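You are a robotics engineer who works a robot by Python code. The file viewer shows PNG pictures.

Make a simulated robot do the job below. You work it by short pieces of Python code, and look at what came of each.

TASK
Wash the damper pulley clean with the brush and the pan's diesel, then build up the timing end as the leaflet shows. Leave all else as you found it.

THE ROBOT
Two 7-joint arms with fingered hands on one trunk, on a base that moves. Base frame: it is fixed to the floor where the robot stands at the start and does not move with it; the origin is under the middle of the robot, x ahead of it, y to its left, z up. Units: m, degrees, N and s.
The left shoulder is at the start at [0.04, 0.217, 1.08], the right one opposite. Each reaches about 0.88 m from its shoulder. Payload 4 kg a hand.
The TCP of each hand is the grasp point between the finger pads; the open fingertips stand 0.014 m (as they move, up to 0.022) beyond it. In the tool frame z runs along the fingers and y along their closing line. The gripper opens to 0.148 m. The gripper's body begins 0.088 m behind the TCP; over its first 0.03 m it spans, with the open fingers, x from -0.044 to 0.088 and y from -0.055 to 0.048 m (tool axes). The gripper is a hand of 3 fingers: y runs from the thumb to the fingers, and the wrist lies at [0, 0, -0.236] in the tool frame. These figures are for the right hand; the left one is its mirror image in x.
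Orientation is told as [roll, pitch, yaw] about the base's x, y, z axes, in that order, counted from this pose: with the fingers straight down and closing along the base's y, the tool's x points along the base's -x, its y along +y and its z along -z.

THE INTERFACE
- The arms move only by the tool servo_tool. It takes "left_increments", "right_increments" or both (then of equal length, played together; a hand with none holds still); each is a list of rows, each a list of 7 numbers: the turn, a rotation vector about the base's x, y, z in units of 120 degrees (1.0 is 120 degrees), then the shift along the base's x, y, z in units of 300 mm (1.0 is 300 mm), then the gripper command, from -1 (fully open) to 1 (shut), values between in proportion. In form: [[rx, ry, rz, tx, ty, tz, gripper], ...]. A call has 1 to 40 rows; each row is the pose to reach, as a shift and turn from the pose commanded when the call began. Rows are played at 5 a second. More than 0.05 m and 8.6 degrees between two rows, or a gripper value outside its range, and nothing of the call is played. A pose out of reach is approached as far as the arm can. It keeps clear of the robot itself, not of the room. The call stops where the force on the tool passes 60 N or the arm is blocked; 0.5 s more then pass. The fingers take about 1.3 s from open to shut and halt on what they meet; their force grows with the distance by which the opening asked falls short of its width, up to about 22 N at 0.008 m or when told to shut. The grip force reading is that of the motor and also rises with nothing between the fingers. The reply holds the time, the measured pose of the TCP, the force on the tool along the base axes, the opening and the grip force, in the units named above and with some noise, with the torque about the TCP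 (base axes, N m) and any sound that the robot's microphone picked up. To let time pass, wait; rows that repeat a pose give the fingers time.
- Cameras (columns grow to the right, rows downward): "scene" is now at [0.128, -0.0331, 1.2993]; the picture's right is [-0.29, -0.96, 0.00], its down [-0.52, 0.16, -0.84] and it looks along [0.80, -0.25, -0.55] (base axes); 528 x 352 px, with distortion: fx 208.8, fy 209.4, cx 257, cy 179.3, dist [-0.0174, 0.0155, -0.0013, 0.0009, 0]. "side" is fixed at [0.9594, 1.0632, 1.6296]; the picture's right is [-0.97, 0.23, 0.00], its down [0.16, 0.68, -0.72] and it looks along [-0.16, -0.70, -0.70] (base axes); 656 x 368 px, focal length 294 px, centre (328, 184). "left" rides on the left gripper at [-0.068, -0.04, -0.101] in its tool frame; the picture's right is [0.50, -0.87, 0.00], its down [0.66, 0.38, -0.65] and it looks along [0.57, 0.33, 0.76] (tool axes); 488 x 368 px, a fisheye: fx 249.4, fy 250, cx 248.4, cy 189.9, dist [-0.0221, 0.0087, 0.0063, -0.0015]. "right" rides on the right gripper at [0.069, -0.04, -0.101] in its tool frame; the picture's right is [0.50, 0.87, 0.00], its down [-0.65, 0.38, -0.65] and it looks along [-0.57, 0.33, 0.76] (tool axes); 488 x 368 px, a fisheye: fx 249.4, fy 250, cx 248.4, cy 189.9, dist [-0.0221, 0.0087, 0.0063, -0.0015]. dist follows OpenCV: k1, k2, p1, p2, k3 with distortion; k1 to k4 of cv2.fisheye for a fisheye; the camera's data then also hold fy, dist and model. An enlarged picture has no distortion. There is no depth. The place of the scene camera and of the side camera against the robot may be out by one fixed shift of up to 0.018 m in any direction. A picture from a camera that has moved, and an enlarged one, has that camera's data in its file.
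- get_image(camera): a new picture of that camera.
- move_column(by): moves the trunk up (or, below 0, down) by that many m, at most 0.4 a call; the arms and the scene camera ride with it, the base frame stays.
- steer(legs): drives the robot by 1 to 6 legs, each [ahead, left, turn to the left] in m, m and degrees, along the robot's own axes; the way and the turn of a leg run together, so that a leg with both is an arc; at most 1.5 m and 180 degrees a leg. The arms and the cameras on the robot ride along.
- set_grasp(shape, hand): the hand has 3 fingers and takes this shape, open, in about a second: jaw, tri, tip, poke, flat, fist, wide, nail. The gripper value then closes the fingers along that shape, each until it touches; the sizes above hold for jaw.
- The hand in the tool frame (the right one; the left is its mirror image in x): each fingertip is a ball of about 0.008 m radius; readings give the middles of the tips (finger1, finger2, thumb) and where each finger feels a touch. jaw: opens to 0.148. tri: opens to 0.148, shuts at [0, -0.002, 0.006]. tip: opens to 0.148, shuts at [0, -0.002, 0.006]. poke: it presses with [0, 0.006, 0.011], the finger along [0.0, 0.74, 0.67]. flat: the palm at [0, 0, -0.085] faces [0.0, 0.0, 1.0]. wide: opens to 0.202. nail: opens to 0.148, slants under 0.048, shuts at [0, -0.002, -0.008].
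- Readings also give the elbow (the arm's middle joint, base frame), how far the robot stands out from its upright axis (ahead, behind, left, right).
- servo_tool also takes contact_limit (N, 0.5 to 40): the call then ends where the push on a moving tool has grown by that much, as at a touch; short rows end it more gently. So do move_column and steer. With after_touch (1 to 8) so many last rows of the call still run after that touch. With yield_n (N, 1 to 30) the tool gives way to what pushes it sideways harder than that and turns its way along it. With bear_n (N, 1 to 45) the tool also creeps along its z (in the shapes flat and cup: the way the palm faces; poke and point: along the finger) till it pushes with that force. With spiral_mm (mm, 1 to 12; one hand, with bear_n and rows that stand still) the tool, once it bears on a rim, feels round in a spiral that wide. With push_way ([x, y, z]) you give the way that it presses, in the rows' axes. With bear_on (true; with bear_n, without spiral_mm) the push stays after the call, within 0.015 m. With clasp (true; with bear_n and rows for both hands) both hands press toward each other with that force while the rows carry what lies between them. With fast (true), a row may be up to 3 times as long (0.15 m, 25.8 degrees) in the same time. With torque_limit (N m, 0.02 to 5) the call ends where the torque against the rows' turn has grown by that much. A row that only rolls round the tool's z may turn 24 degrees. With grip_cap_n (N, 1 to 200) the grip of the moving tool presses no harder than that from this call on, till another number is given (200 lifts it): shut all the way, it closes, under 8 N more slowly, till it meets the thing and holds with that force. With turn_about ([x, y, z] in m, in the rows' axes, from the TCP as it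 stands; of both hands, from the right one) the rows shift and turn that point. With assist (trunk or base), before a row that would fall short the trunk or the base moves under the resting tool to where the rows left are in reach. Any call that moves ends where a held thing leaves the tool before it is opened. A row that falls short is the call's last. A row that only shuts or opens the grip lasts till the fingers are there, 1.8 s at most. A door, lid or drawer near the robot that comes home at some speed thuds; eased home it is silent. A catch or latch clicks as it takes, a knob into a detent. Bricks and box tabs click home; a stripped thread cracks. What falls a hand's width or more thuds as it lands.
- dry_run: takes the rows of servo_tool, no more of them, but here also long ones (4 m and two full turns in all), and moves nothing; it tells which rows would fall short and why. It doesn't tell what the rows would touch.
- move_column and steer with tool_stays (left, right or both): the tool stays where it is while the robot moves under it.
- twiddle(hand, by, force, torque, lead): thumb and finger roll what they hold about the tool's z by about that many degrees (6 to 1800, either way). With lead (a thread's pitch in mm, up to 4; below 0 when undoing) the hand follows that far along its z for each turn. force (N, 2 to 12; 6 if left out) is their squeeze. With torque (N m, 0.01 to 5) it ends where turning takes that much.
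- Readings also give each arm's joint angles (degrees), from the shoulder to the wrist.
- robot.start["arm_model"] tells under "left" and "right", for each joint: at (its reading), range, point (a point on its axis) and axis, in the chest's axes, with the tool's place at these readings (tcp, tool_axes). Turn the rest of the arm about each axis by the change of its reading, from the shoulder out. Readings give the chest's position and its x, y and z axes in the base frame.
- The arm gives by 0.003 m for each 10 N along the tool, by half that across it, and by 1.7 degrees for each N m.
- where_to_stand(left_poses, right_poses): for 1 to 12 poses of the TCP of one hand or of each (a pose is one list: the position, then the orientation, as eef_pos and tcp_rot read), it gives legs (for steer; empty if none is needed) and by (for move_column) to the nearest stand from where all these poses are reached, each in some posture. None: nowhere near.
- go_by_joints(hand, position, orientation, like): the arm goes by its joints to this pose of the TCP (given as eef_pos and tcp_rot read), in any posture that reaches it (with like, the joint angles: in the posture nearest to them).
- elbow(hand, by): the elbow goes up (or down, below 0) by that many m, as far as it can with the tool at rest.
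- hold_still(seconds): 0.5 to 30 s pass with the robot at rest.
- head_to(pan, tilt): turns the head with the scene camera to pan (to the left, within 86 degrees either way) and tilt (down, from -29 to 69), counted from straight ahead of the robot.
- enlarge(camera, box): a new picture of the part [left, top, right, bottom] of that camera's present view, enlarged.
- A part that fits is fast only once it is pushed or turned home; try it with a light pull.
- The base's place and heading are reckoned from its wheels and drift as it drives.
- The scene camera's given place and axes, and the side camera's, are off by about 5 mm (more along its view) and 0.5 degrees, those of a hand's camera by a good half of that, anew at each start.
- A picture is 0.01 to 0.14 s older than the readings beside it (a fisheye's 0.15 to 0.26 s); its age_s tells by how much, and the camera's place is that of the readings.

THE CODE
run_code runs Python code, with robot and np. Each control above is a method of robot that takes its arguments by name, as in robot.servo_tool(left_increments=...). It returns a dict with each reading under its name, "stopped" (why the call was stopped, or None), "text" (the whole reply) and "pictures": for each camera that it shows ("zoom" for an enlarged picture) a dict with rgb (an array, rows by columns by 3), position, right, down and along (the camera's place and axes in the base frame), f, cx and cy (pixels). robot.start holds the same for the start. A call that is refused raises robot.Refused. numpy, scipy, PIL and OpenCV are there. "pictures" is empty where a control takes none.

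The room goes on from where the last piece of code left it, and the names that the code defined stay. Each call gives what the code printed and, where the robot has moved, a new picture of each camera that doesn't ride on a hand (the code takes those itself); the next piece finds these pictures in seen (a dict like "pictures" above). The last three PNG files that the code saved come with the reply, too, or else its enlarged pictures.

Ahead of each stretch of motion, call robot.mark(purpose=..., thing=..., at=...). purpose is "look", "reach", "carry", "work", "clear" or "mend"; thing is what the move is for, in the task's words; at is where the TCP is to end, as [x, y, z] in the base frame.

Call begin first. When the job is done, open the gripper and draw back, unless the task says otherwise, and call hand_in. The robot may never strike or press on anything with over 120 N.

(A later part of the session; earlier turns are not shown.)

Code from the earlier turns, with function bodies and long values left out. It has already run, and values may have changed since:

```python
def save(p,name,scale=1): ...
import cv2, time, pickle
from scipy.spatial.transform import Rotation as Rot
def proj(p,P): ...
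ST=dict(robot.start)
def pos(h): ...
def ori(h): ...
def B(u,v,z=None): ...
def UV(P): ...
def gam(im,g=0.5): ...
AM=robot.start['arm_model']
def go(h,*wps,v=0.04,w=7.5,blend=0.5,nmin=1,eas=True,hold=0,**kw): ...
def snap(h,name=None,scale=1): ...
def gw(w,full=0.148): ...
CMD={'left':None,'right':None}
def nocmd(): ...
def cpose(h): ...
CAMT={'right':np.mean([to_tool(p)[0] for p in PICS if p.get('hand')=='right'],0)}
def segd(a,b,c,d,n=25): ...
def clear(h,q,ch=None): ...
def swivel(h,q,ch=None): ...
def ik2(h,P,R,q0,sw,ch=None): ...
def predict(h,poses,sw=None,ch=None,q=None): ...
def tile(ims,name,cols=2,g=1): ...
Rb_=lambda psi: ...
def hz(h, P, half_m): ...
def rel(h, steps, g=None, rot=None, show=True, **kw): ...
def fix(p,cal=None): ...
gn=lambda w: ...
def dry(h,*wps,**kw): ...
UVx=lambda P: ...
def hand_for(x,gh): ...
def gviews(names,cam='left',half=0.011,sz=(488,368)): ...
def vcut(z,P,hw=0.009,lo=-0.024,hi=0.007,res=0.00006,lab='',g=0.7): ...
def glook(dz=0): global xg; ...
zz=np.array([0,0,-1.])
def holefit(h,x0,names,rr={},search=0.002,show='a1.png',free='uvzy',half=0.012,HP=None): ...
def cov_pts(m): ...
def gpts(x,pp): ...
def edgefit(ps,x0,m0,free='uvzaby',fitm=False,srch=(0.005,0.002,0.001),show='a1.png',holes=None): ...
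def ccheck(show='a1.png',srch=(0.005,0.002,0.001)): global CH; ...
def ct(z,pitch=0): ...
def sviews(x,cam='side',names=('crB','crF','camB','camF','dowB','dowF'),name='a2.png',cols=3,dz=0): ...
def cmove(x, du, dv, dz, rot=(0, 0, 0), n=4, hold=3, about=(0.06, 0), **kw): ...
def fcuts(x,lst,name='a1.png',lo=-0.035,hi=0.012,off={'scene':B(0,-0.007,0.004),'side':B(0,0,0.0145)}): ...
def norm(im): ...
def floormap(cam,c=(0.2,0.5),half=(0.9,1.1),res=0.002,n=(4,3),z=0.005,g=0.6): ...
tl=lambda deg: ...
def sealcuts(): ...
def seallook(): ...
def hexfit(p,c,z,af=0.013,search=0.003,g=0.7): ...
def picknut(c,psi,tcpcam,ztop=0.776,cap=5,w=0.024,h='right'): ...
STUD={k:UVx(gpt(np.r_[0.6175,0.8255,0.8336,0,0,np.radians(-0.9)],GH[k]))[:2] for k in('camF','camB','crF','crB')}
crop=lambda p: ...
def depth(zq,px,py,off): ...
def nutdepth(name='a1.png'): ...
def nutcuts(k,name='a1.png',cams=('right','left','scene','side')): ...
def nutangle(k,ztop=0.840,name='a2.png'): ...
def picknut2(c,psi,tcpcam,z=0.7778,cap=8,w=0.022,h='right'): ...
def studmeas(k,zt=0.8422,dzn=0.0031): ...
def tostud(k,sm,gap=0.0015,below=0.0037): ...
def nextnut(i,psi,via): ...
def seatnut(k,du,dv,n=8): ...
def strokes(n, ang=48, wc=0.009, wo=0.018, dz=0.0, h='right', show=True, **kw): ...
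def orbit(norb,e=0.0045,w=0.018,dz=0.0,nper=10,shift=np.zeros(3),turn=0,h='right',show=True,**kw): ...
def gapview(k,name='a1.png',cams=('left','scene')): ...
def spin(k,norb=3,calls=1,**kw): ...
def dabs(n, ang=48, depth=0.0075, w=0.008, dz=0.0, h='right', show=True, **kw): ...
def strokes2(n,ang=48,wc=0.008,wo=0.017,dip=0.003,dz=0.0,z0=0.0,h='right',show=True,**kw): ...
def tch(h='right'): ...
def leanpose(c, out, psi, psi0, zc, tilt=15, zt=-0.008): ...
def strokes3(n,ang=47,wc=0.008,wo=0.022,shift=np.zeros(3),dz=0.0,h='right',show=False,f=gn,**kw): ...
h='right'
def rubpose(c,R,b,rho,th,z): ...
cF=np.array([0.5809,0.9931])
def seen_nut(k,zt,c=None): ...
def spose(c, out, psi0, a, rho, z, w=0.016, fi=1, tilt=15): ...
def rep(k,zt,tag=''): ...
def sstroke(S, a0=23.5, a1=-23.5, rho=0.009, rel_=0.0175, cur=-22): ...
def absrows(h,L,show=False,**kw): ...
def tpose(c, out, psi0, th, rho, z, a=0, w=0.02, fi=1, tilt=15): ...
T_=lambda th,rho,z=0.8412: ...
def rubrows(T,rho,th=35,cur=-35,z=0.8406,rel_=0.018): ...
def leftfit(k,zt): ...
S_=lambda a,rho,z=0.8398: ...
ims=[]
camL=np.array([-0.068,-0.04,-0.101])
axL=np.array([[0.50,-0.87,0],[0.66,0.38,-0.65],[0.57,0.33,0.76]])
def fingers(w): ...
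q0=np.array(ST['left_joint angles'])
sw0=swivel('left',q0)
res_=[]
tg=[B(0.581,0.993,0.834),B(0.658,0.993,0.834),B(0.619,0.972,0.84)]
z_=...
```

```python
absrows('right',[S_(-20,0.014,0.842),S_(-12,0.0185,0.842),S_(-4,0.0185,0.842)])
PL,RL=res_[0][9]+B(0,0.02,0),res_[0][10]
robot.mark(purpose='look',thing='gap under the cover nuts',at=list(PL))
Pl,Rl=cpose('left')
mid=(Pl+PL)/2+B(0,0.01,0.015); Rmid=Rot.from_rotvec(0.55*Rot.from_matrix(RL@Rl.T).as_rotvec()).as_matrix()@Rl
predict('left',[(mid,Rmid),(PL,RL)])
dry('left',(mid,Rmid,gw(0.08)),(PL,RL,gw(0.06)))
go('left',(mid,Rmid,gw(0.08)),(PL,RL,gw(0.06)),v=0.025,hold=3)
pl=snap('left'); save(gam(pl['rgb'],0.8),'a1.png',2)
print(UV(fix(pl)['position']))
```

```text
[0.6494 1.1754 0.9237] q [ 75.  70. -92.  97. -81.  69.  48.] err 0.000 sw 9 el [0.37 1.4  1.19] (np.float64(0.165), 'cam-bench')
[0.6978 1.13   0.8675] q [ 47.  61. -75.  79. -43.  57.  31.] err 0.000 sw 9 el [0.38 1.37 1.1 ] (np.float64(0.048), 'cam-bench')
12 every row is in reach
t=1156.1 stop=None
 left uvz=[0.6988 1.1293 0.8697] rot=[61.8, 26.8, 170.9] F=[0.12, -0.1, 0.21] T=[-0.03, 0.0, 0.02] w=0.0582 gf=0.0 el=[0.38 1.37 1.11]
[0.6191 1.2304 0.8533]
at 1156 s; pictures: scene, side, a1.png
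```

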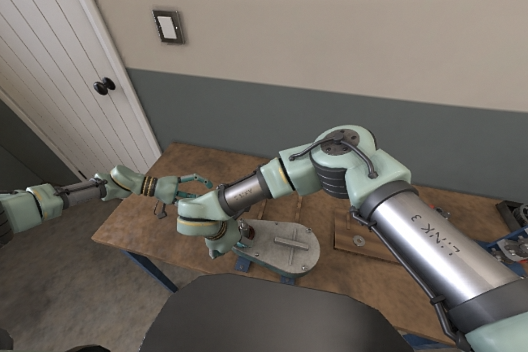

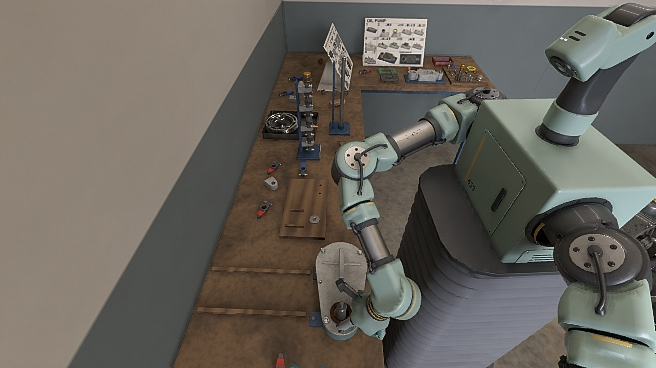

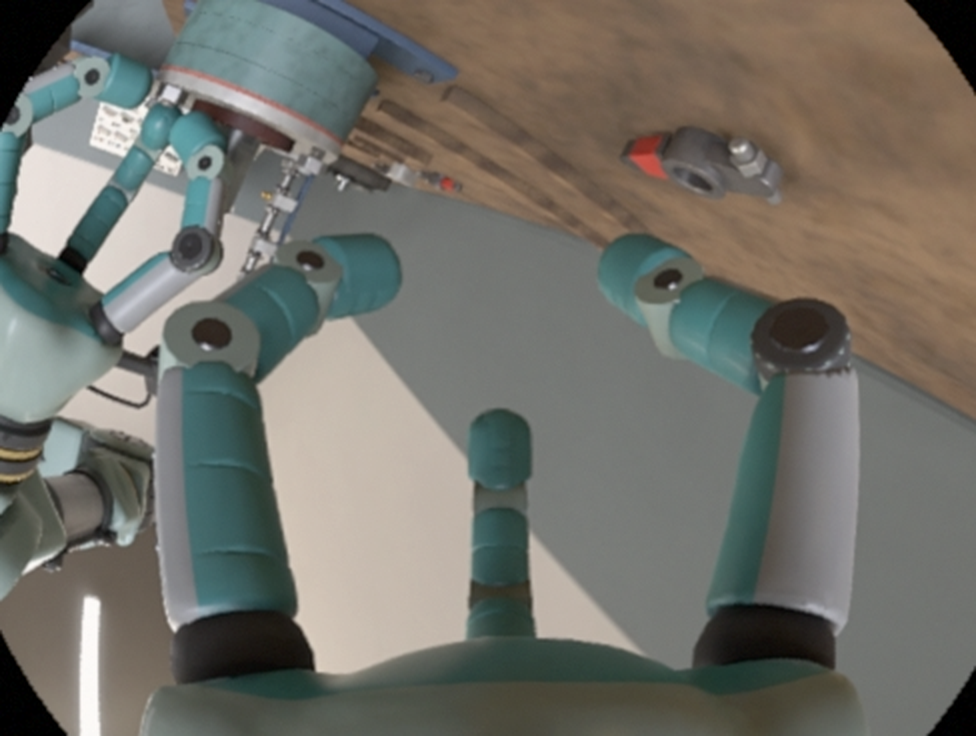

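```python
def sideview(k,hw=0.014,lo=-0.02,hi=0.012,res=0.00005,g=0.7):
    P=B(*STUD[k],0.8422); z_=fix(hz('left',P,0.012))
    d=(P-np.array(z_['position']))*[1,1,0]; d/=np.linalg.norm(d); e=np.array([d[1],-d[0],0])
    ss=np.arange(-hw,hw,res); ts=np.arange(hi,lo,-res); T_,S__=np.meshgrid(ts,ss,indexing='ij')
    Q=P+S__.reshape(-1,1)*e+T_.reshape(-1,1)*[0,0,1]
    uv=proj(z_,Q).reshape(T_.shape+(2,)).astype(np.float32)
    return gam(cv2.remap(np.ascontiguousarray(z_['rgb']),uv[...,0],uv[...,1],cv2.INTER_CUBIC),g)
tile([sideview('crF'),sideview('crB')],'a1.png',2)
```

```text
at 1156 s; pictures: a1.png
```

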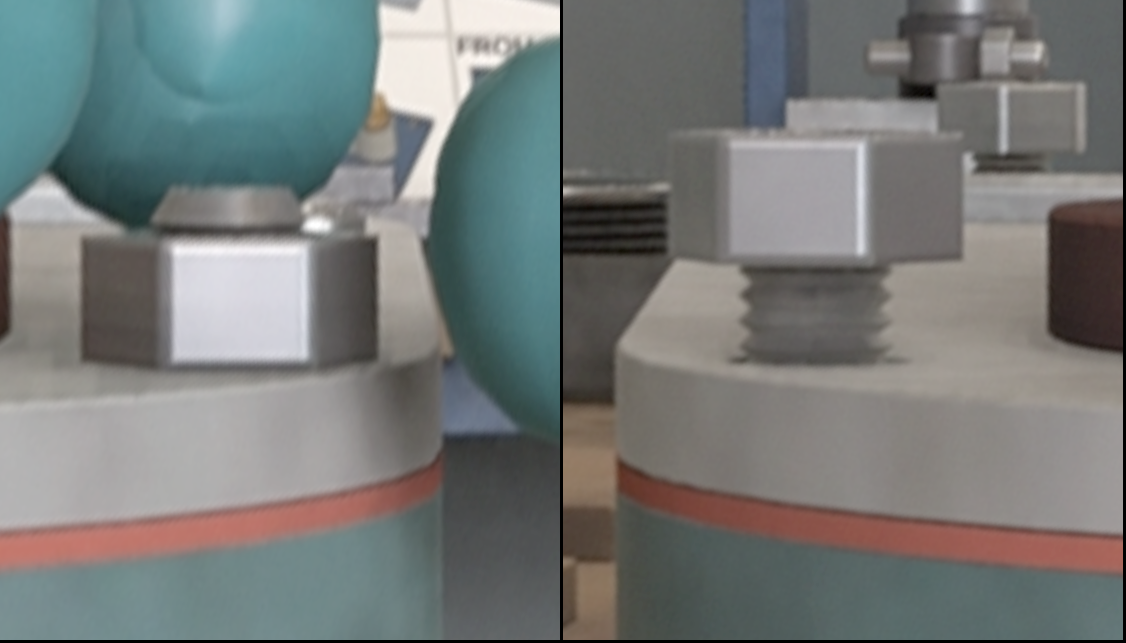

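```python
h='right'
cB=np.array([0.6575,0.9928])
PB,RB_=leanpose(cB,28,140,118,0.8490)
robot.mark(purpose='reach',thing='cover nut (back, crank end)',at=list(PB))
Pa,Ra=cpose(h)
_,Rh=leanpose(cB,28,126,118,0.849,tilt=8)
_,Rh2=leanpose(cB,28,132,118,0.849,tilt=15)
wps=[(Pa+[0,0,0.03],Ra,gn(0.022)),(B(0.586,0.995,0.915),leanpose(cF,151,120,120,0.85,tilt=8)[1],gn(0.022)),(B(0.62,1.0,0.93),Rb_(122),gn(0.022)),(B(0.655,0.994,0.915),Rh,gn(0.022)),(PB+[0,0,0.03],Rh2,gn(0.022)),(PB+[0,0,0.009],RB_,gn(0.022))]
predict(h,[w_[:2] for w_ in wps]); dry(h,*wps)
go(h,*wps,v=0.014,w=5,blend=0.4,hold=3); tch()
ov=rep('crB',0.8447,'over'); tile([ov,sideview('crB')],'a1.png',2)
```

```text
[0.5839 0.994  0.8715] q [  88.  -18. -114.   92. -132.   96.   62.] err 0.000 sw 18 el [0.6  0.78 1.21] (np.float64(0.141), 'hand-bench')
[0.586 0.995 0.915] q [  93.  -13. -109.   94. -120.   90.   55.] err 0.000 sw 18 el [0.62 0.76 1.24] (np.float64(0.188), 'hand-bench')
[0.62 1.   0.93] q [  94.   -9. -108.   86. -109.   85.   41.] err 0.000 sw 18 el [0.62 0.73 1.25] (np.float64(0.204), 'hand-bench')
[0.655 0.994 0.915] q [  91.  -12. -109.   68. -102.   92.   17.] err 0.000 sw 18 el [0.62 0.75 1.23] (np.float64(0.188), 'hand-bench')
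[0.6557 0.9918 0.8713] q [  85.  -17. -113.   53. -100.   97.   -1.] err 0.000 sw 18 el [0.61 0.78 1.19] (np.float64(0.142), 'hand-bench')
[0.6557 0.9918 0.8503] q [  82.  -18. -114.   50. -100.   95.  -10.] err 0.000 sw 18 el [0.6  0.78 1.18] (np.float64(0.121), 'hand-bench')
9 every row is in reach
t=1160.4 stop=None
 right uvz=[0.6565 0.9917 0.8506] rot=[13.7, -5.6, 123.5] F=[0.29, -0.03, -0.08] T=[0.01, -0.01, 0.01] w=0.0226 gf=0.0 el=[0.61 0.77 1.17]
   z 0.8506 w 0.0226 gf 0.0 F [-0.3, -0.1, 0.1] T [0.01, -0.01, 0.01] tips [[0.0172, 0.0091, -0.0074], [-0.0162, 0.0095, -0.0081], [-0.0006, -0.0189, -0.0083]] touch None
over nut [0.6566 0.9929] flats 30.4 F [-0.3 -0.2  0.1] Tz 0.01 tcp [0.6565 0.9917 0.8506] None
at 1160 s; pictures: scene, side, a1.png
```

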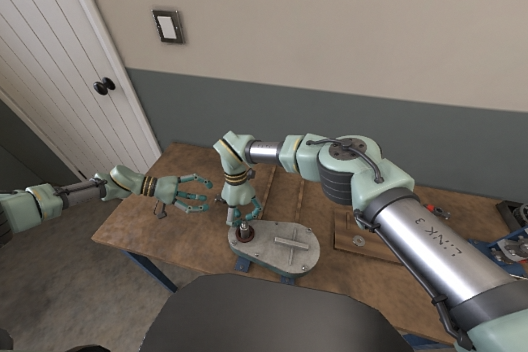

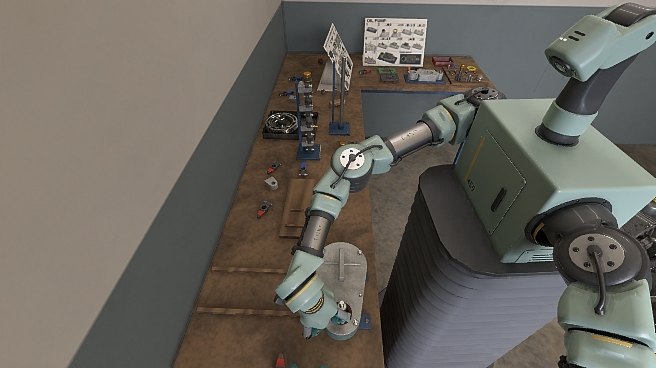

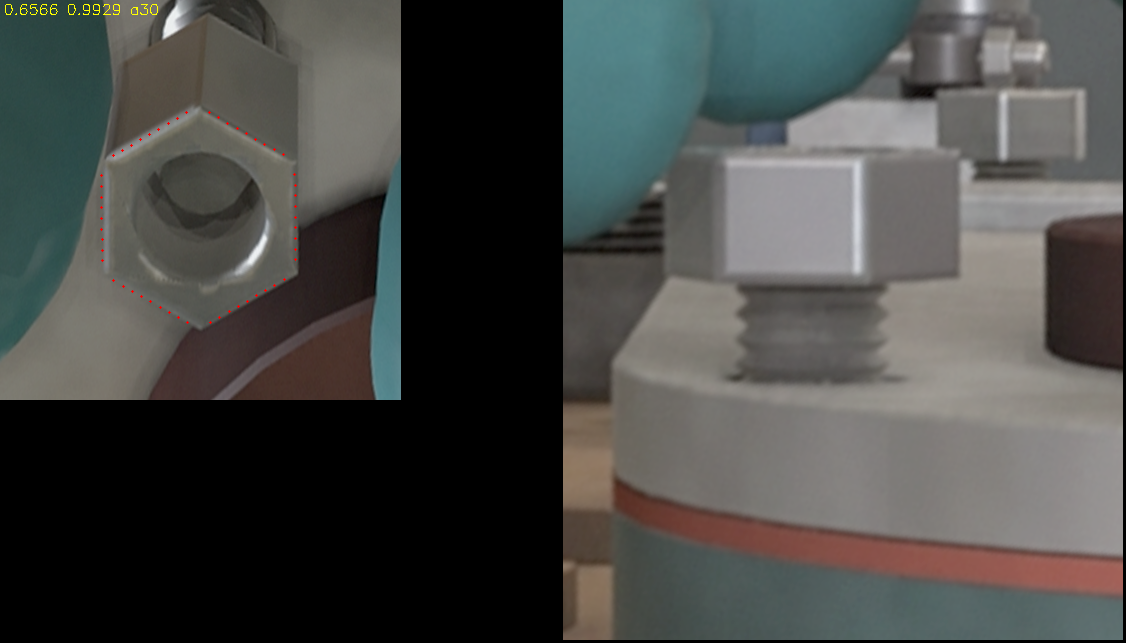

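```python
cB=np.array([0.6565,0.9929]); STUD['crB']=cB.copy()
robot.mark(purpose='work',thing='cover nut (back, crank end)',at=list(B(*cB,0.838)))
P1,R1=leanpose(cB,28,120,118,0.8488)
go(h,(P1,R1,gn(0.022)),v=0.005,w=8,hold=1,show=False); tch()
ax=-R1[:,2]
rel(h,[zz*0]*8,g=[gn(0.009)]*4+[gn(0.022)]*4,rot=[ax*a for a in(0,-13,-26,-26,-26,-3,21,21)],show=False); tch()
ims=[rep('crB',0.8446,'half')]
r=strokes3(5,dz=0.001,wc=0.009); print(r['stopped']); tch()
ims.append(rep('crB',0.8436,'five')); tile(ims+[sideview('crB')],'a1.png',3)
```

```text
z 0.8388 w 0.0226 gf 0.2 F [0.6, -0.4, -0.1] T [0.01, -0.01, 0.0] tips [[0.0172, 0.0091, -0.0074], [-0.0162, 0.0095, -0.0081], [-0.0006, -0.0189, -0.0083]] touch None
   z 0.8383 w 0.0231 gf 0.1 F [0.4, -0.4, 0.0] T [-0.06, 0.02, 0.0] tips [[0.0157, 0.0105, -0.0077], [-0.0159, 0.0093, -0.0096], [0.0005, -0.0203, -0.009]] touch None
half nut [0.6536 0.9925] flats 6.6 F [ 0.5 -0.3  0. ] Tz 0.0 tcp [0.6566 0.9925 0.8383] None
None
   z 0.8385 w 0.0218 gf 0.2 F [-0.5, 0.8, 0.9] T [-0.03, 0.0, -0.02] tips [[0.0161, 0.0094, -0.0081], [-0.0159, 0.0086, -0.0088], [-0.0001, -0.0194, -0.0081]] touch None
five nut [0.6568 0.9915] flats 14.8 F [-0.7  0.6  0.9] Tz -0.02 tcp [0.6544 0.9914 0.8385] None
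at 1181 s; pictures: scene, side, a1.png
```

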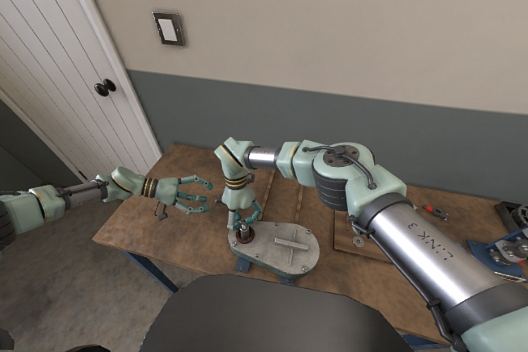

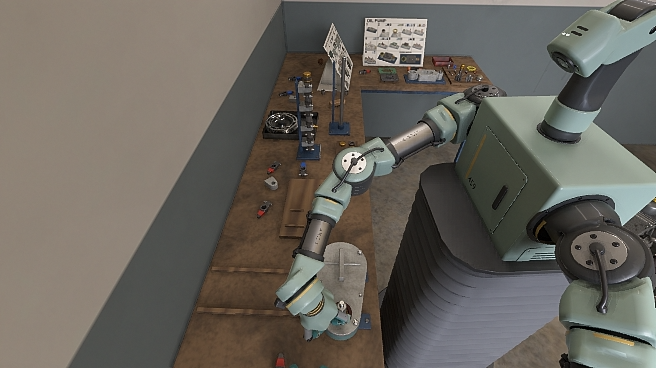

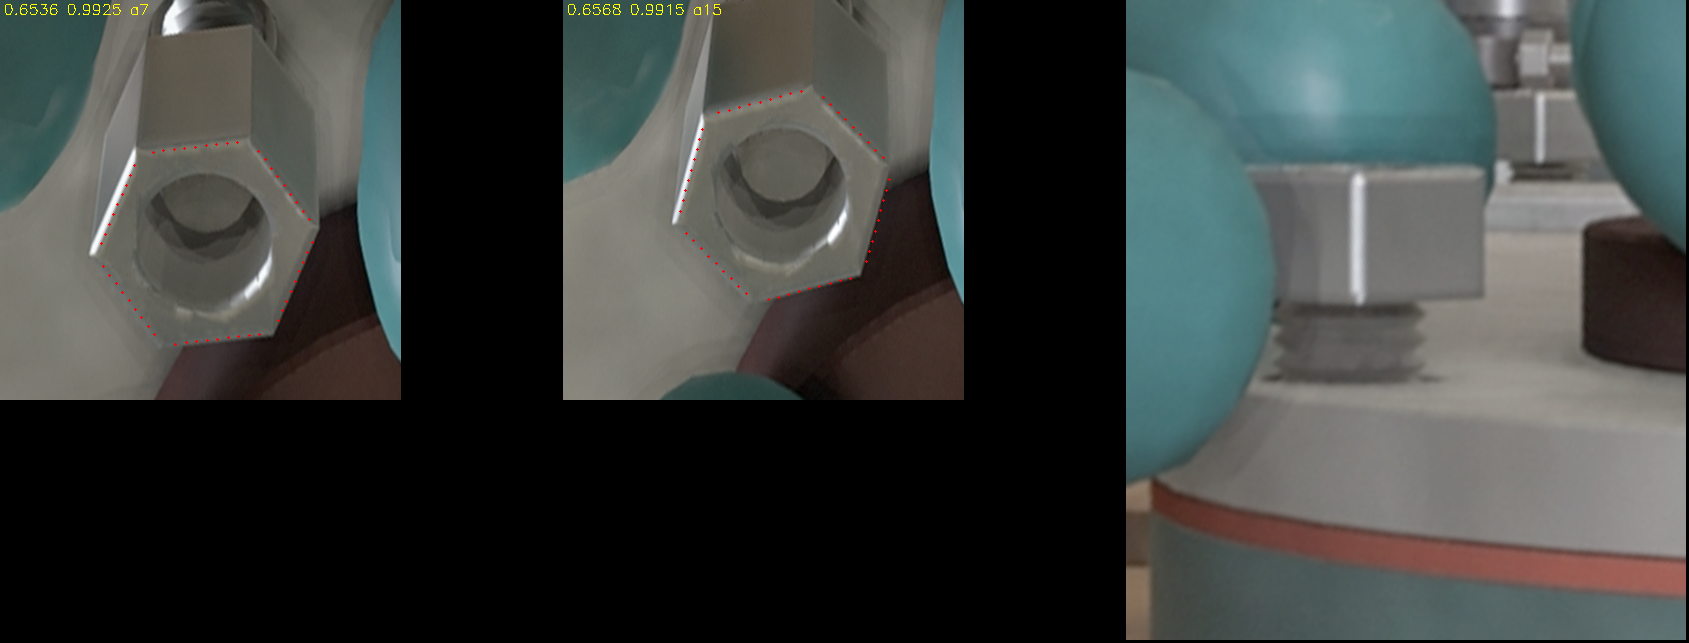

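```python
print(UV(CMD[h][0]))
ims=[]
for i in range(2):
    r=strokes3(5,dz=0.0003,wc=0.009); print(r['stopped']); tch(); ims.append(sideview('crB'))
    if r['stopped']: break
ims.append(rep('crB',0.8416,'')); tile(ims,'a1.png',3)
```

```text
[0.6547 0.9919 0.8401]
None
   z 0.8382 w 0.0232 gf 0.1 F [1.0, 0.8, -0.2] T [-0.01, -0.02, -0.01] tips [[0.0167, 0.008, -0.009], [-0.0165, 0.0097, -0.0086], [0.0001, -0.0193, -0.0086]] touch None
None
   z 0.8372 w 0.0226 gf 0.1 F [-0.4, -0.2, 0.3] T [0.02, 0.0, 0.01] tips [[0.0174, 0.0105, -0.0078], [-0.017, 0.0089, -0.0081], [0.0003, -0.0202, -0.0079]] touch None
 nut [0.6545 0.991 ] flats 6.4 F [-0.3 -0.3  0.3] Tz 0.01 tcp [0.6539 0.9908 0.8372] None
at 1212 s; pictures: scene, side, a1.png
```

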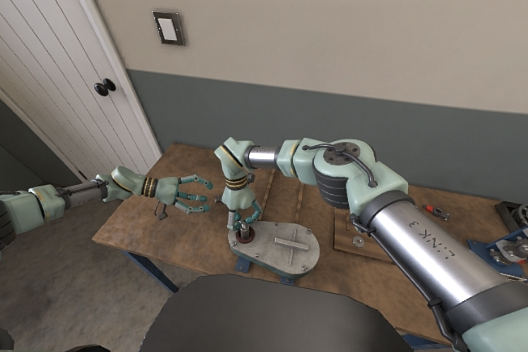

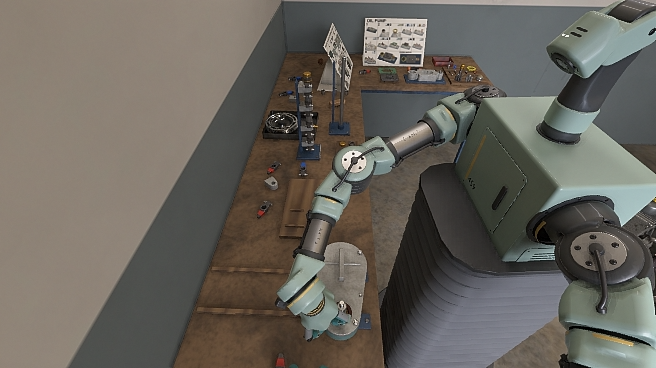

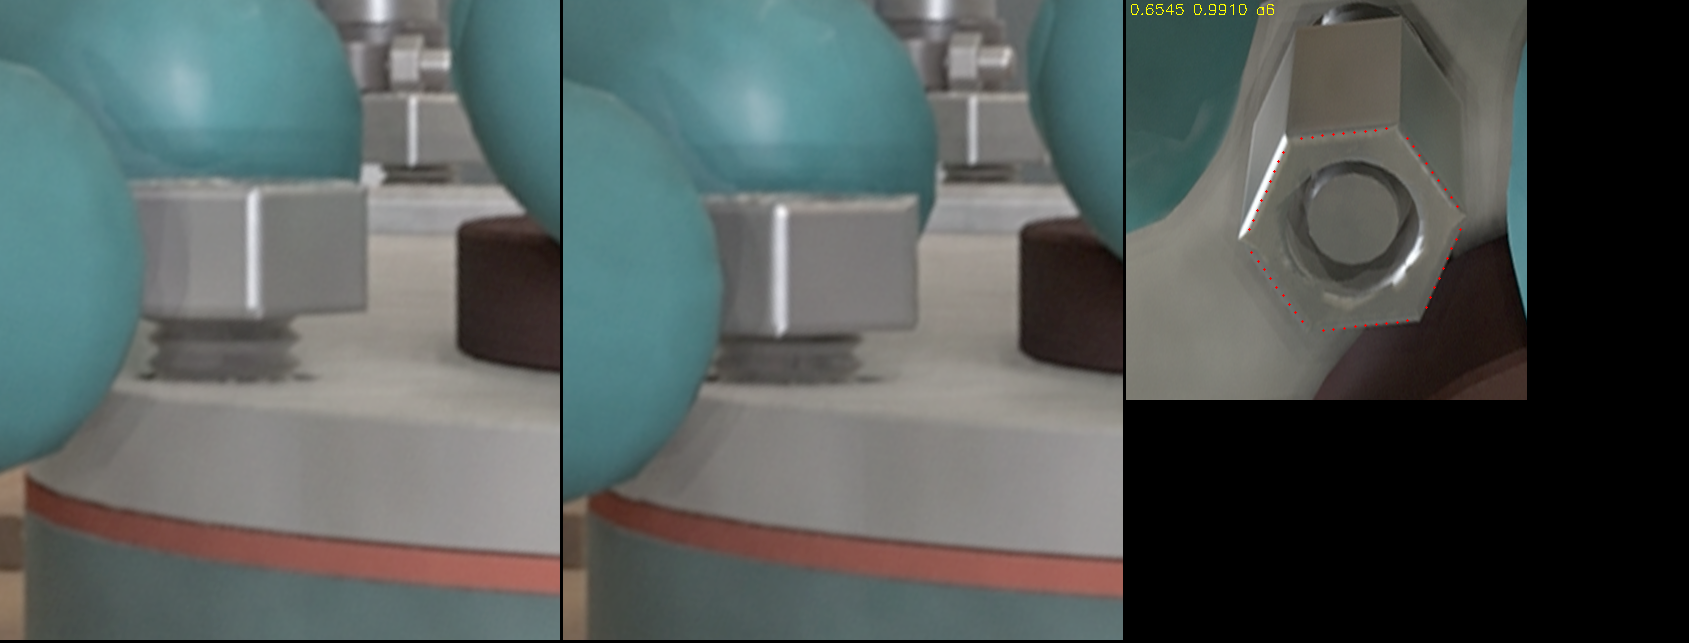

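```python
def strokes4(n,a_end=-50,a_back=3,wc=0.008,wo=0.022,dz=0.0,h='right',show=False,f=gn,**kw):
    ax=-CMD[h][1][:,2]; S=[];Rr=[];G=[]; a0=0
    for i in range(n):
        k=int(np.ceil((a_back-a_end)/23.9))
        seq=[(a0,wc,0)]+[(a0+(a_end-a0)*(j+1)/k,wc,0) for j in range(k)]+[(a_end,wc,0),(a_end,wo,0)]+[(a_end+(a_back-a_end)*(j+1)/k,wo,1) for j in range(k)]+[(a_back,wo,1)]
        a0=a_back
        for a,w_,nx in seq: S.append(zz*dz*(i+nx)/n); Rr.append(ax*a); G.append(f(w_))
    return rel(h,S,g=G,rot=Rr,show=show,**kw)
ims=[]
r=strokes4(4,-50,3); print(r['stopped']); tch(); ims.append(sideview('crB'))
if not r['stopped']:
    r=strokes4(4,-53,0); print(r['stopped']); tch(); ims.append(sideview('crB'))
ims.append(rep('crB',0.8406,'')); tile(ims,'a1.png',3)
```

```text
None
   z 0.8388 w 0.0223 gf 0.2 F [-0.9, 0.0, -1.1] T [-0.01, 0.0, 0.02] tips [[0.0158, 0.0087, -0.008], [-0.0161, 0.0091, -0.0089], [0.0008, -0.0185, -0.0081]] touch None
None
   z 0.8378 w 0.0230 gf 0.1 F [0.4, 0.3, -0.6] T [0.0, 0.01, 0.02] tips [[0.0158, 0.0087, -0.008], [-0.0161, 0.0093, -0.0074], [0.0006, -0.0198, -0.0085]] touch None
 nut [0.6575 0.9919] flats 3.5 F [ 0.3  0.4 -0.6] Tz 0.02 tcp [0.6559 0.9916 0.8378] None
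at 1242 s; pictures: scene, side, a1.png
```

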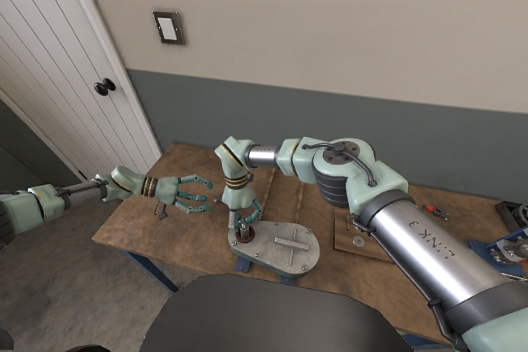

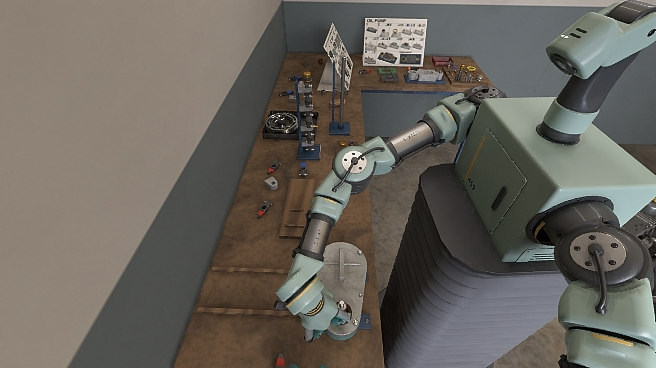

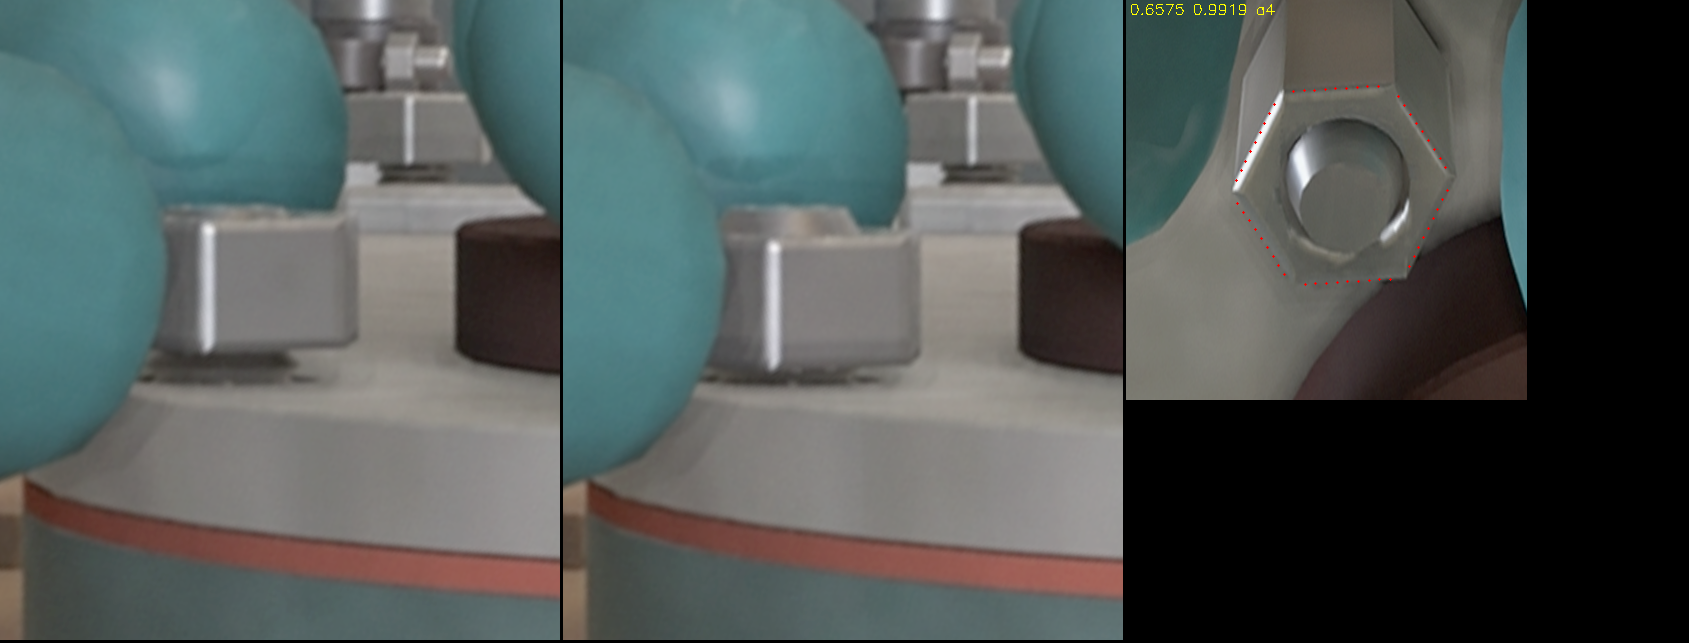

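```python
ims=[]
rel(h,[zz*0.0008],show=False)
r=strokes4(4,-53,0,dz=0.0004); print(r['stopped'],r.get('heard')); tch(); ims.append(sideview('crB'))
ims.append(rep('crB',0.8400,'')); tile(ims,'a1.png',3)
```

```text
None None
   z 0.8373 w 0.0227 gf 0.1 F [0.3, 0.2, -0.2] T [0.0, -0.01, 0.02] tips [[0.0174, 0.0091, -0.0079], [-0.0158, 0.0096, -0.0087], [0.0002, -0.0197, -0.0072]] touch None
 nut [0.6574 0.9921] flats 9.1 F [ 0.2  0.3 -0.2] Tz 0.02 tcp [0.6557 0.9919 0.8373] None
at 1258 s; pictures: scene, side, a1.png
```

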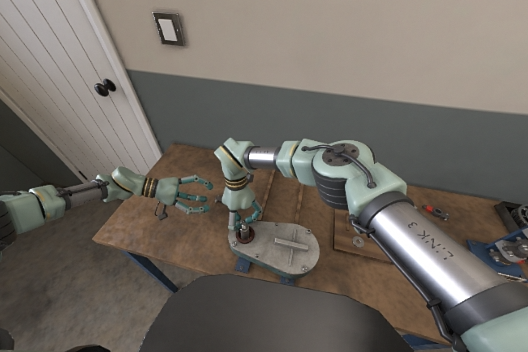

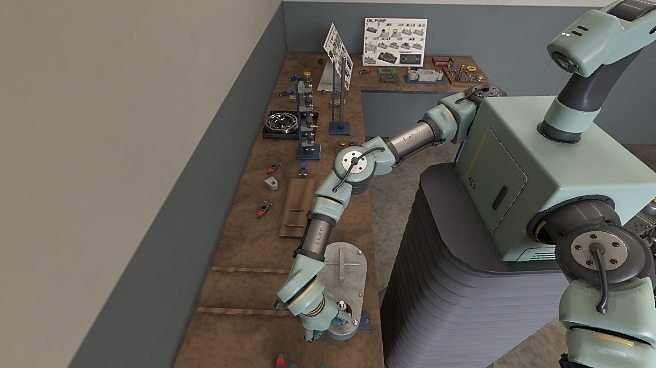

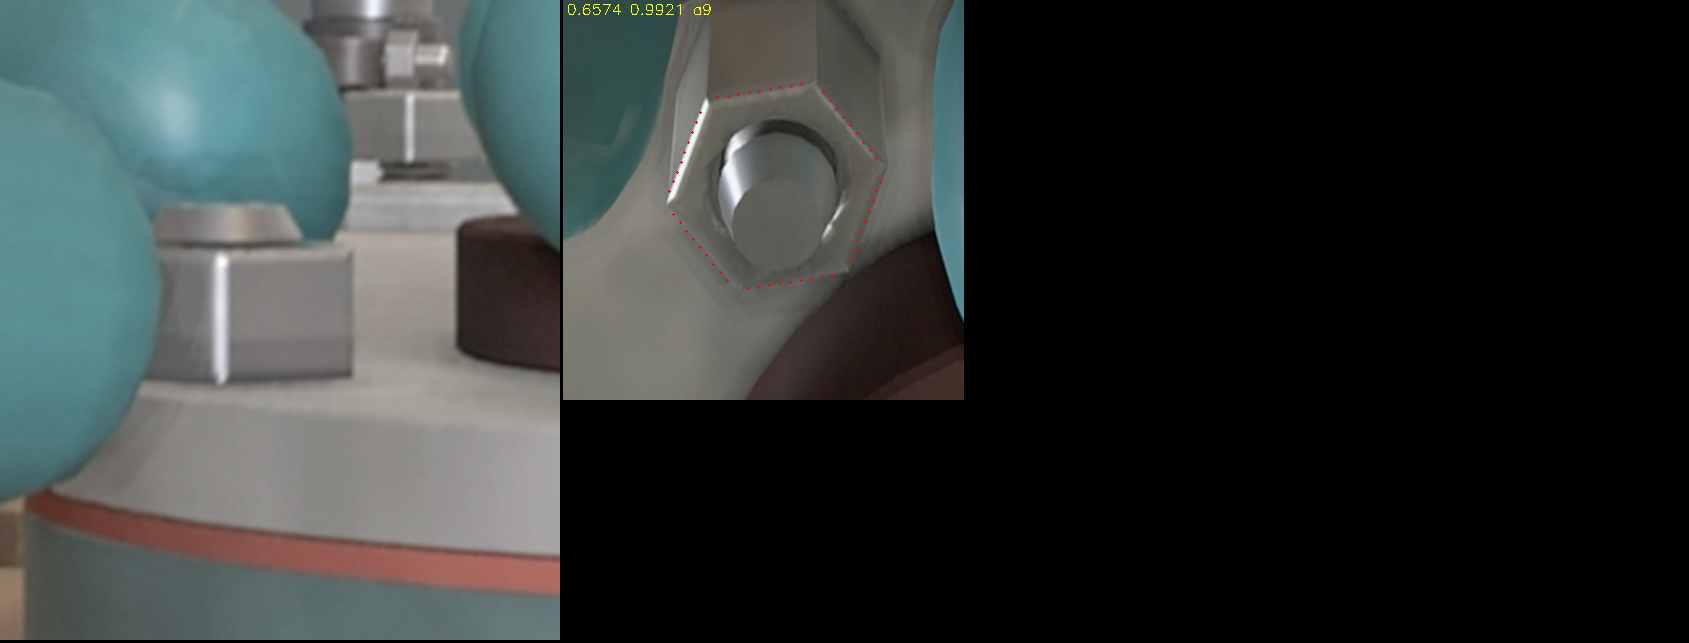

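```python
ims=[]
for i in range(2):
    r=strokes4(1,-53,0,wc=0.007); print(r['stopped'],r.get('heard')); tch()
    ims.append(sideview('crB')); ims.append(rep('crB',0.8398,''))
    if r['stopped']: break
tile(ims,'a1.png',4) if False else None
tile([cv2.resize(i,(400,int(400*i.shape[0]/i.shape[1]))) for i in ims],'a1.png',4)
```

```text
None None
   z 0.8370 w 0.0228 gf 0.1 F [0.2, 0.2, -0.6] T [0.01, 0.0, 0.0] tips [[0.0171, 0.0097, -0.0086], [-0.0165, 0.01, -0.0079], [0.0002, -0.0197, -0.0072]] touch None
 nut [0.6575 0.9928] flats 27.5 F [ 0.1  0.2 -0.6] Tz 0.0 tcp [0.6546 0.9914 0.837 ] None
stopped in row 3 (right hand): the held thing left the tool; the commanded pose is now the measured one None
   z 0.8403 w 0.0077 gf 0.1 F [0.4, -1.5, 5.5] T [0.02, -0.02, 0.05] tips [[0.0099, 0.0057, -0.0094], [-0.009, 0.0048, -0.0087], [-0.0004, -0.0089, -0.0104]] touch [None, None, [0.0018, -0.0046, -0.0033]]
 nut [0.6543 0.9941] flats 39.3 F [ 0.8 -1.3  5.5] Tz 0.05 tcp [0.656  0.9905 0.8403] [None, None, [0.0018, -0.0046, -0.0033]]
at 1263 s; pictures: scene, side, a1.png
```

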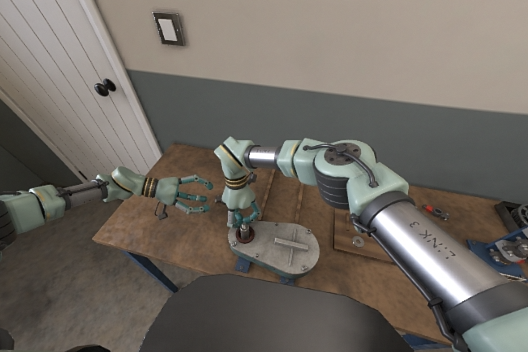

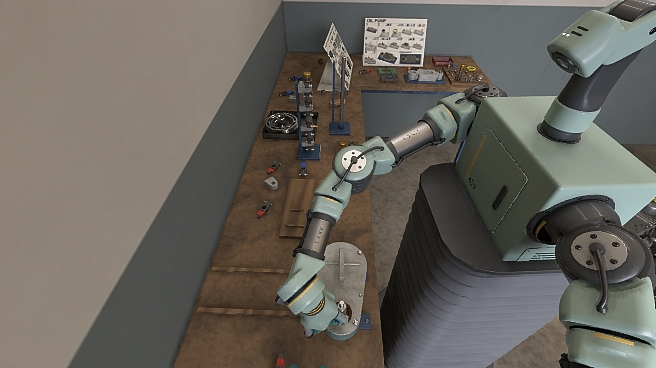

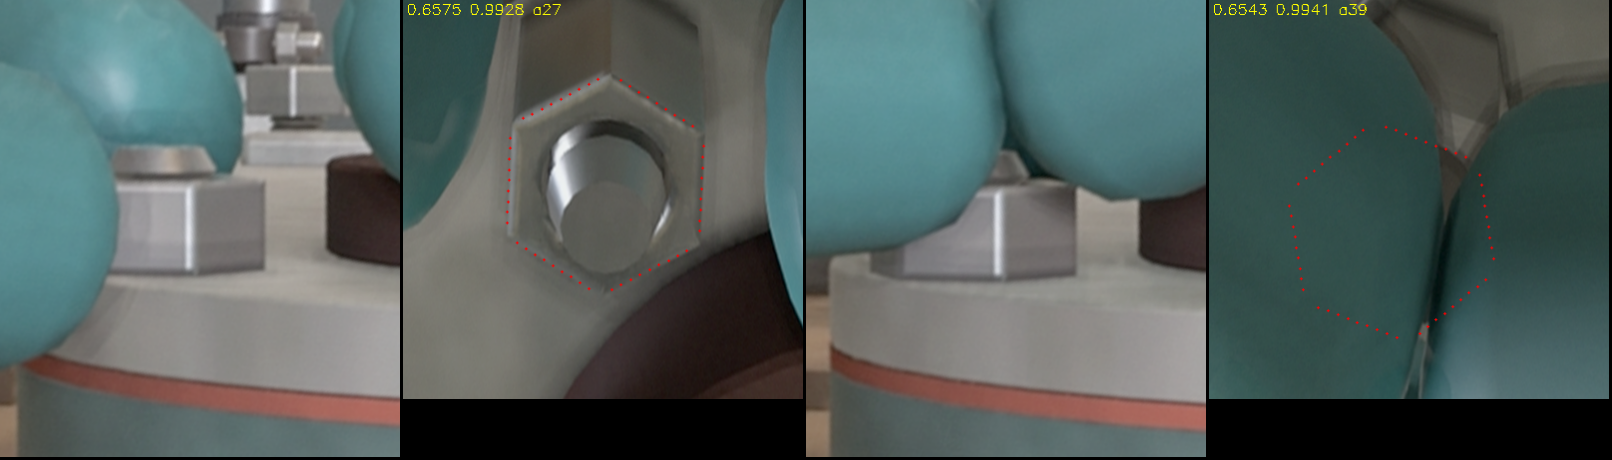

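```python
rel(h,[zz*0],g=gn(0.022),show=False)
P1,R1=leanpose(cB,28,119,118,0.8456)
go(h,(P1,R1,gn(0.022)),v=0.004,w=8,hold=2,show=False); tch()
ax=-R1[:,2]
r=rel(h,[zz*0]*5,g=[gn(0.009)]*5,rot=[ax*a for a in(0,-9,-18,-27,-27)],show=False); print(r['stopped']); tch()
s1=sideview('crB')
rel(h,[zz*0,zz*0,zz*0],g=gn(0.022),show=False)
ov=rep('crB',0.8398,'')
tile([s1,sideview('crB'),ov],'a1.png',3)
```

```text
z 0.8349 w 0.0225 gf 0.0 F [1.1, -0.3, 1.0] T [0.04, 0.01, -0.01] tips [[0.0168, 0.0091, -0.0086], [-0.0174, 0.0089, -0.0084], [-0.0007, -0.0195, -0.0075]] touch None
None
   z 0.8421 w 0.0102 gf 0.0 F [0.5, 3.3, 11.2] T [-0.03, -0.09, 0.03] tips [[0.0101, 0.0048, -0.0081], [-0.0112, 0.006, -0.0076], [0.0005, -0.0127, -0.0088]] touch [None, None, [0.0023, -0.0078, -0.0015]]
 nut [0.658  0.9927] flats 26.2 F [ 0.  -0.4 -0.1] Tz 0.02 tcp [0.6524 0.9938 0.8422] None
at 1270 s; pictures: scene, side, a1.png
```

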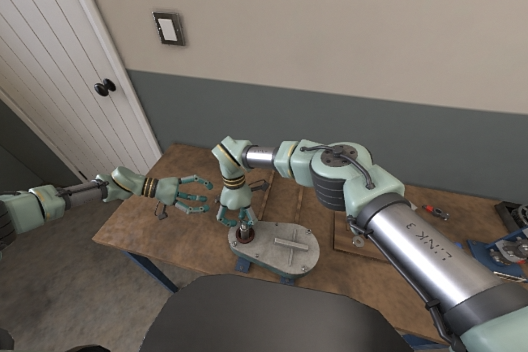

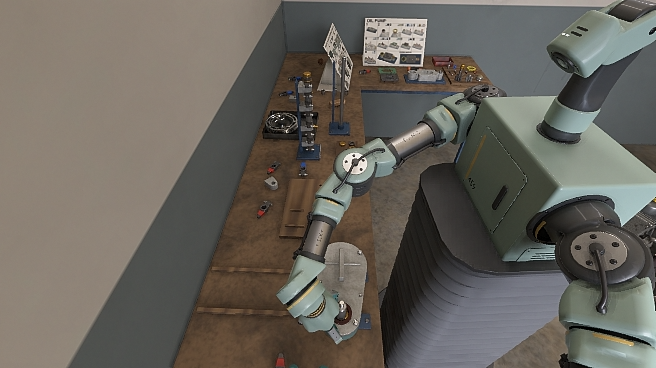

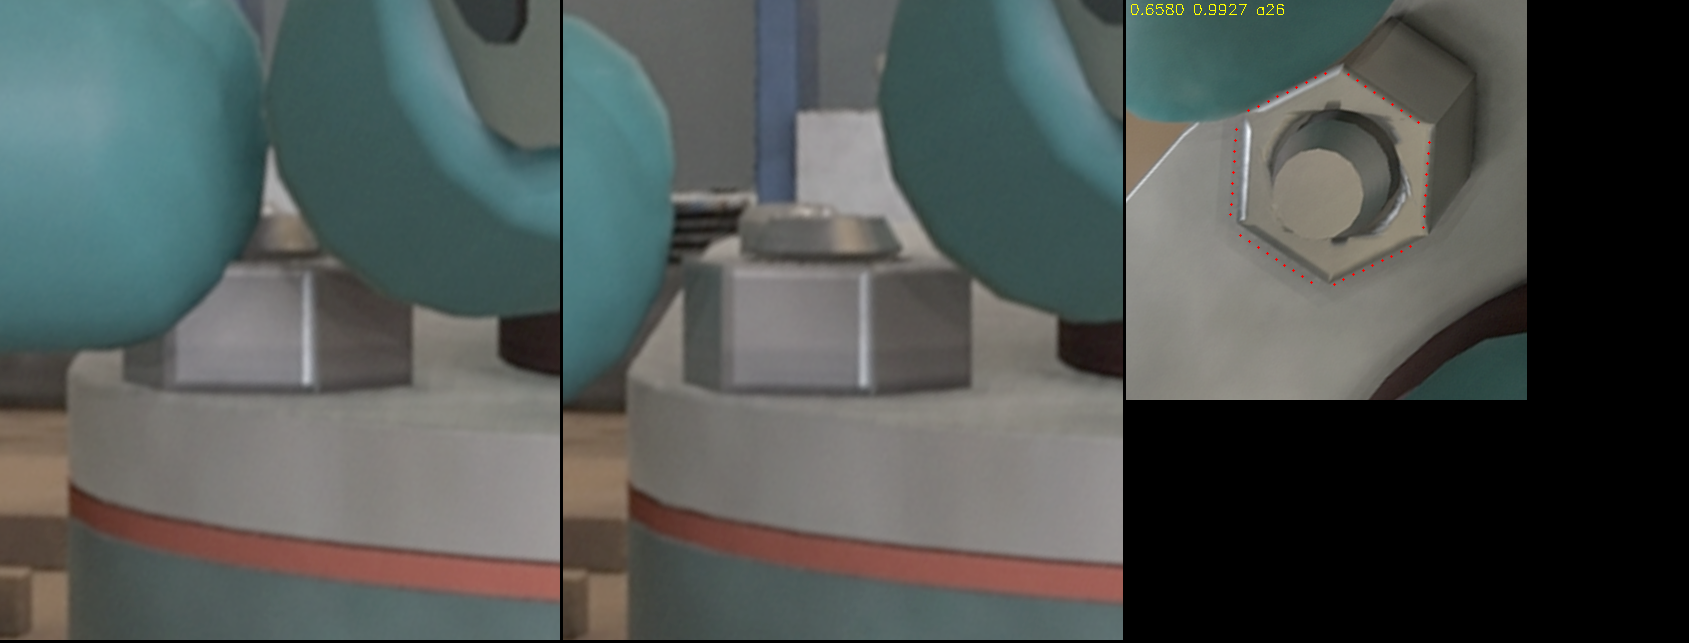

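```python
nocmd()
cB=np.array([0.6572,0.9927]); STUD['crB']=cB.copy()
SB=lambda a,rho,z=0.8396: spose(cB,28,118,a,rho,z,w=0.022,fi=2,tilt=17)
go(h,SB(-10,0.020,0.844),SB(0,0.019),v=0.004,w=8,hold=1,show=False); tch()
ims=[]
absrows(h,[SB(0,0.014),SB(0,0.009),SB(-2,0.0065),SB(-2,0.0065)]); ims.append(rep('crB',0.8395,'press'))
absrows(h,[SB(-9,0.0065),SB(-16,0.0065),SB(-22,0.0065),SB(-22,0.0065)]); ims.append(rep('crB',0.8395,'roll'))
absrows(h,[SB(-22,0.012),SB(-20,0.019),SB(-13,0.02,0.842),SB(-13,0.02,0.842)]); ims.append(rep('crB',0.8395,'free'))
tile(ims+[sideview('crB')],'a1.png',4) if False else tile(ims+[cv2.resize(sideview('crB'),(400,457))],'a1.png',4)
```

```text
z 0.8324 w 0.0231 gf 0.1 F [-0.2, 0.5, 0.2] T [-0.01, -0.02, -0.01] tips [[0.0169, 0.0098, -0.0085], [-0.0161, 0.0109, -0.0074], [-0.0003, -0.0189, -0.0079]] touch None
press nut [0.6557 0.993 ] flats 26.0 F [8.9 5.2 4.5] Tz 0.03 tcp [0.6516 0.9871 0.8352] [[0.0144, 0.0095, -0.0013], [-0.0134, 0.009, -0.0014], [0.0, -0.0173, -0.0006]]
roll nut [0.6559 0.9929] flats 25.9 F [8.5 3.4 1.8] Tz 0.05 tcp [0.6486 0.9905 0.8361] None
free nut [0.6556 0.9946] flats 27.6 F [0.6 0.6 0.9] Tz 0.0 tcp [0.6573 0.9906 0.8345] [[0.0121, 0.0127, -0.0019], None, None]
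at 1275 s; pictures: scene, side, a1.png
```

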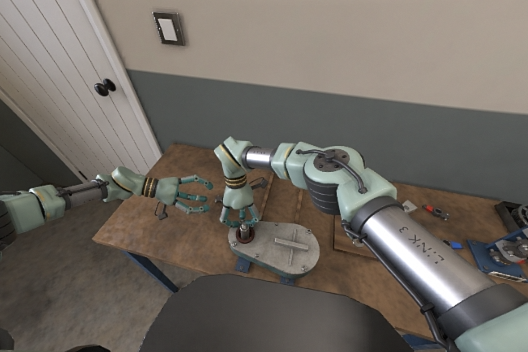

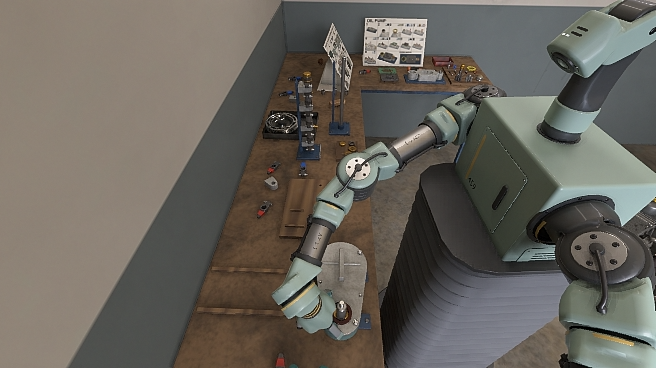

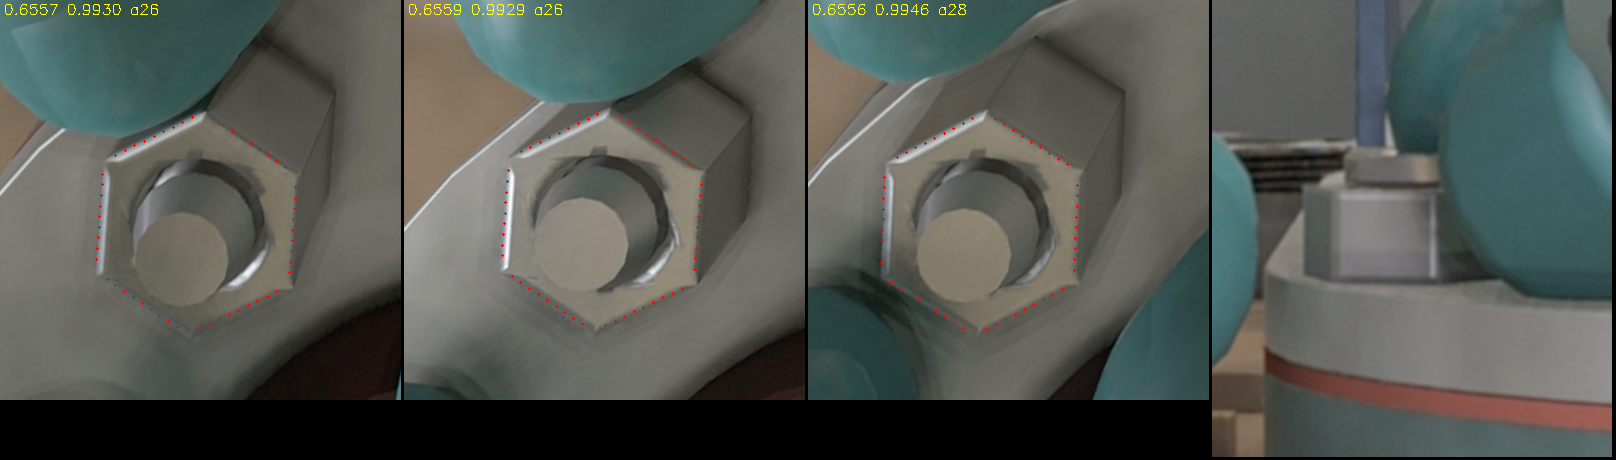

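```python
d_=pos(h)-CMD[h][0]; print(UV(d_))
CMD[h]=(CMD[h][0]+[0,0,-0.0052],CMD[h][1])
absrows(h,[SB(-6,0.019,0.8405),SB(0,0.019,0.8402),SB(0,0.019,0.8402)]); tch(); print(UV(CMD[h][0]),UV(pos(h)))
ims=[]; z_=0.8402
absrows(h,[SB(0,0.014,z_),SB(0,0.009,z_),SB(-2,0.0065,z_),SB(-9,0.0065,z_),SB(-16,0.0065,z_),SB(-22,0.0065,z_),SB(-22,0.0065,z_)]); ims.append(rep('crB',0.8395,'roll')); ims.append(cv2.resize(sideview('crB'),(400,457)))
absrows(h,[SB(-22,0.012,z_),SB(-20,0.019,0.843),SB(-13,0.02,0.848),SB(-13,0.02,0.848)]); ims.append(rep('crB',0.8395,'free'))
tile(ims+[cv2.resize(sideview('crB'),(400,457))],'a1.png',4)
```

```text
[ 0.0009 -0.0015 -0.0054]
   z 0.8377 w 0.0225 gf 0.1 F [-0.3, 0.3, 0.8] T [0.0, -0.01, 0.01] tips [[0.017, 0.0095, -0.0079], [-0.0165, 0.0105, -0.0077], [0.0006, -0.02, -0.0084]] touch None
[0.6554 0.9918 0.8383] [0.6568 0.9912 0.8377]
roll nut [0.6569 0.9936] flats 8.5 F [8.5 1.1 4.4] Tz 0.03 tcp [0.6478 0.9892 0.84  ] None
free nut [0.6564 0.9931] flats 8.0 F [-0.8 -0.8 -0.8] Tz 0.03 tcp [0.6572 0.9917 0.8478] None
at 1279 s; pictures: scene, side, a1.png
```

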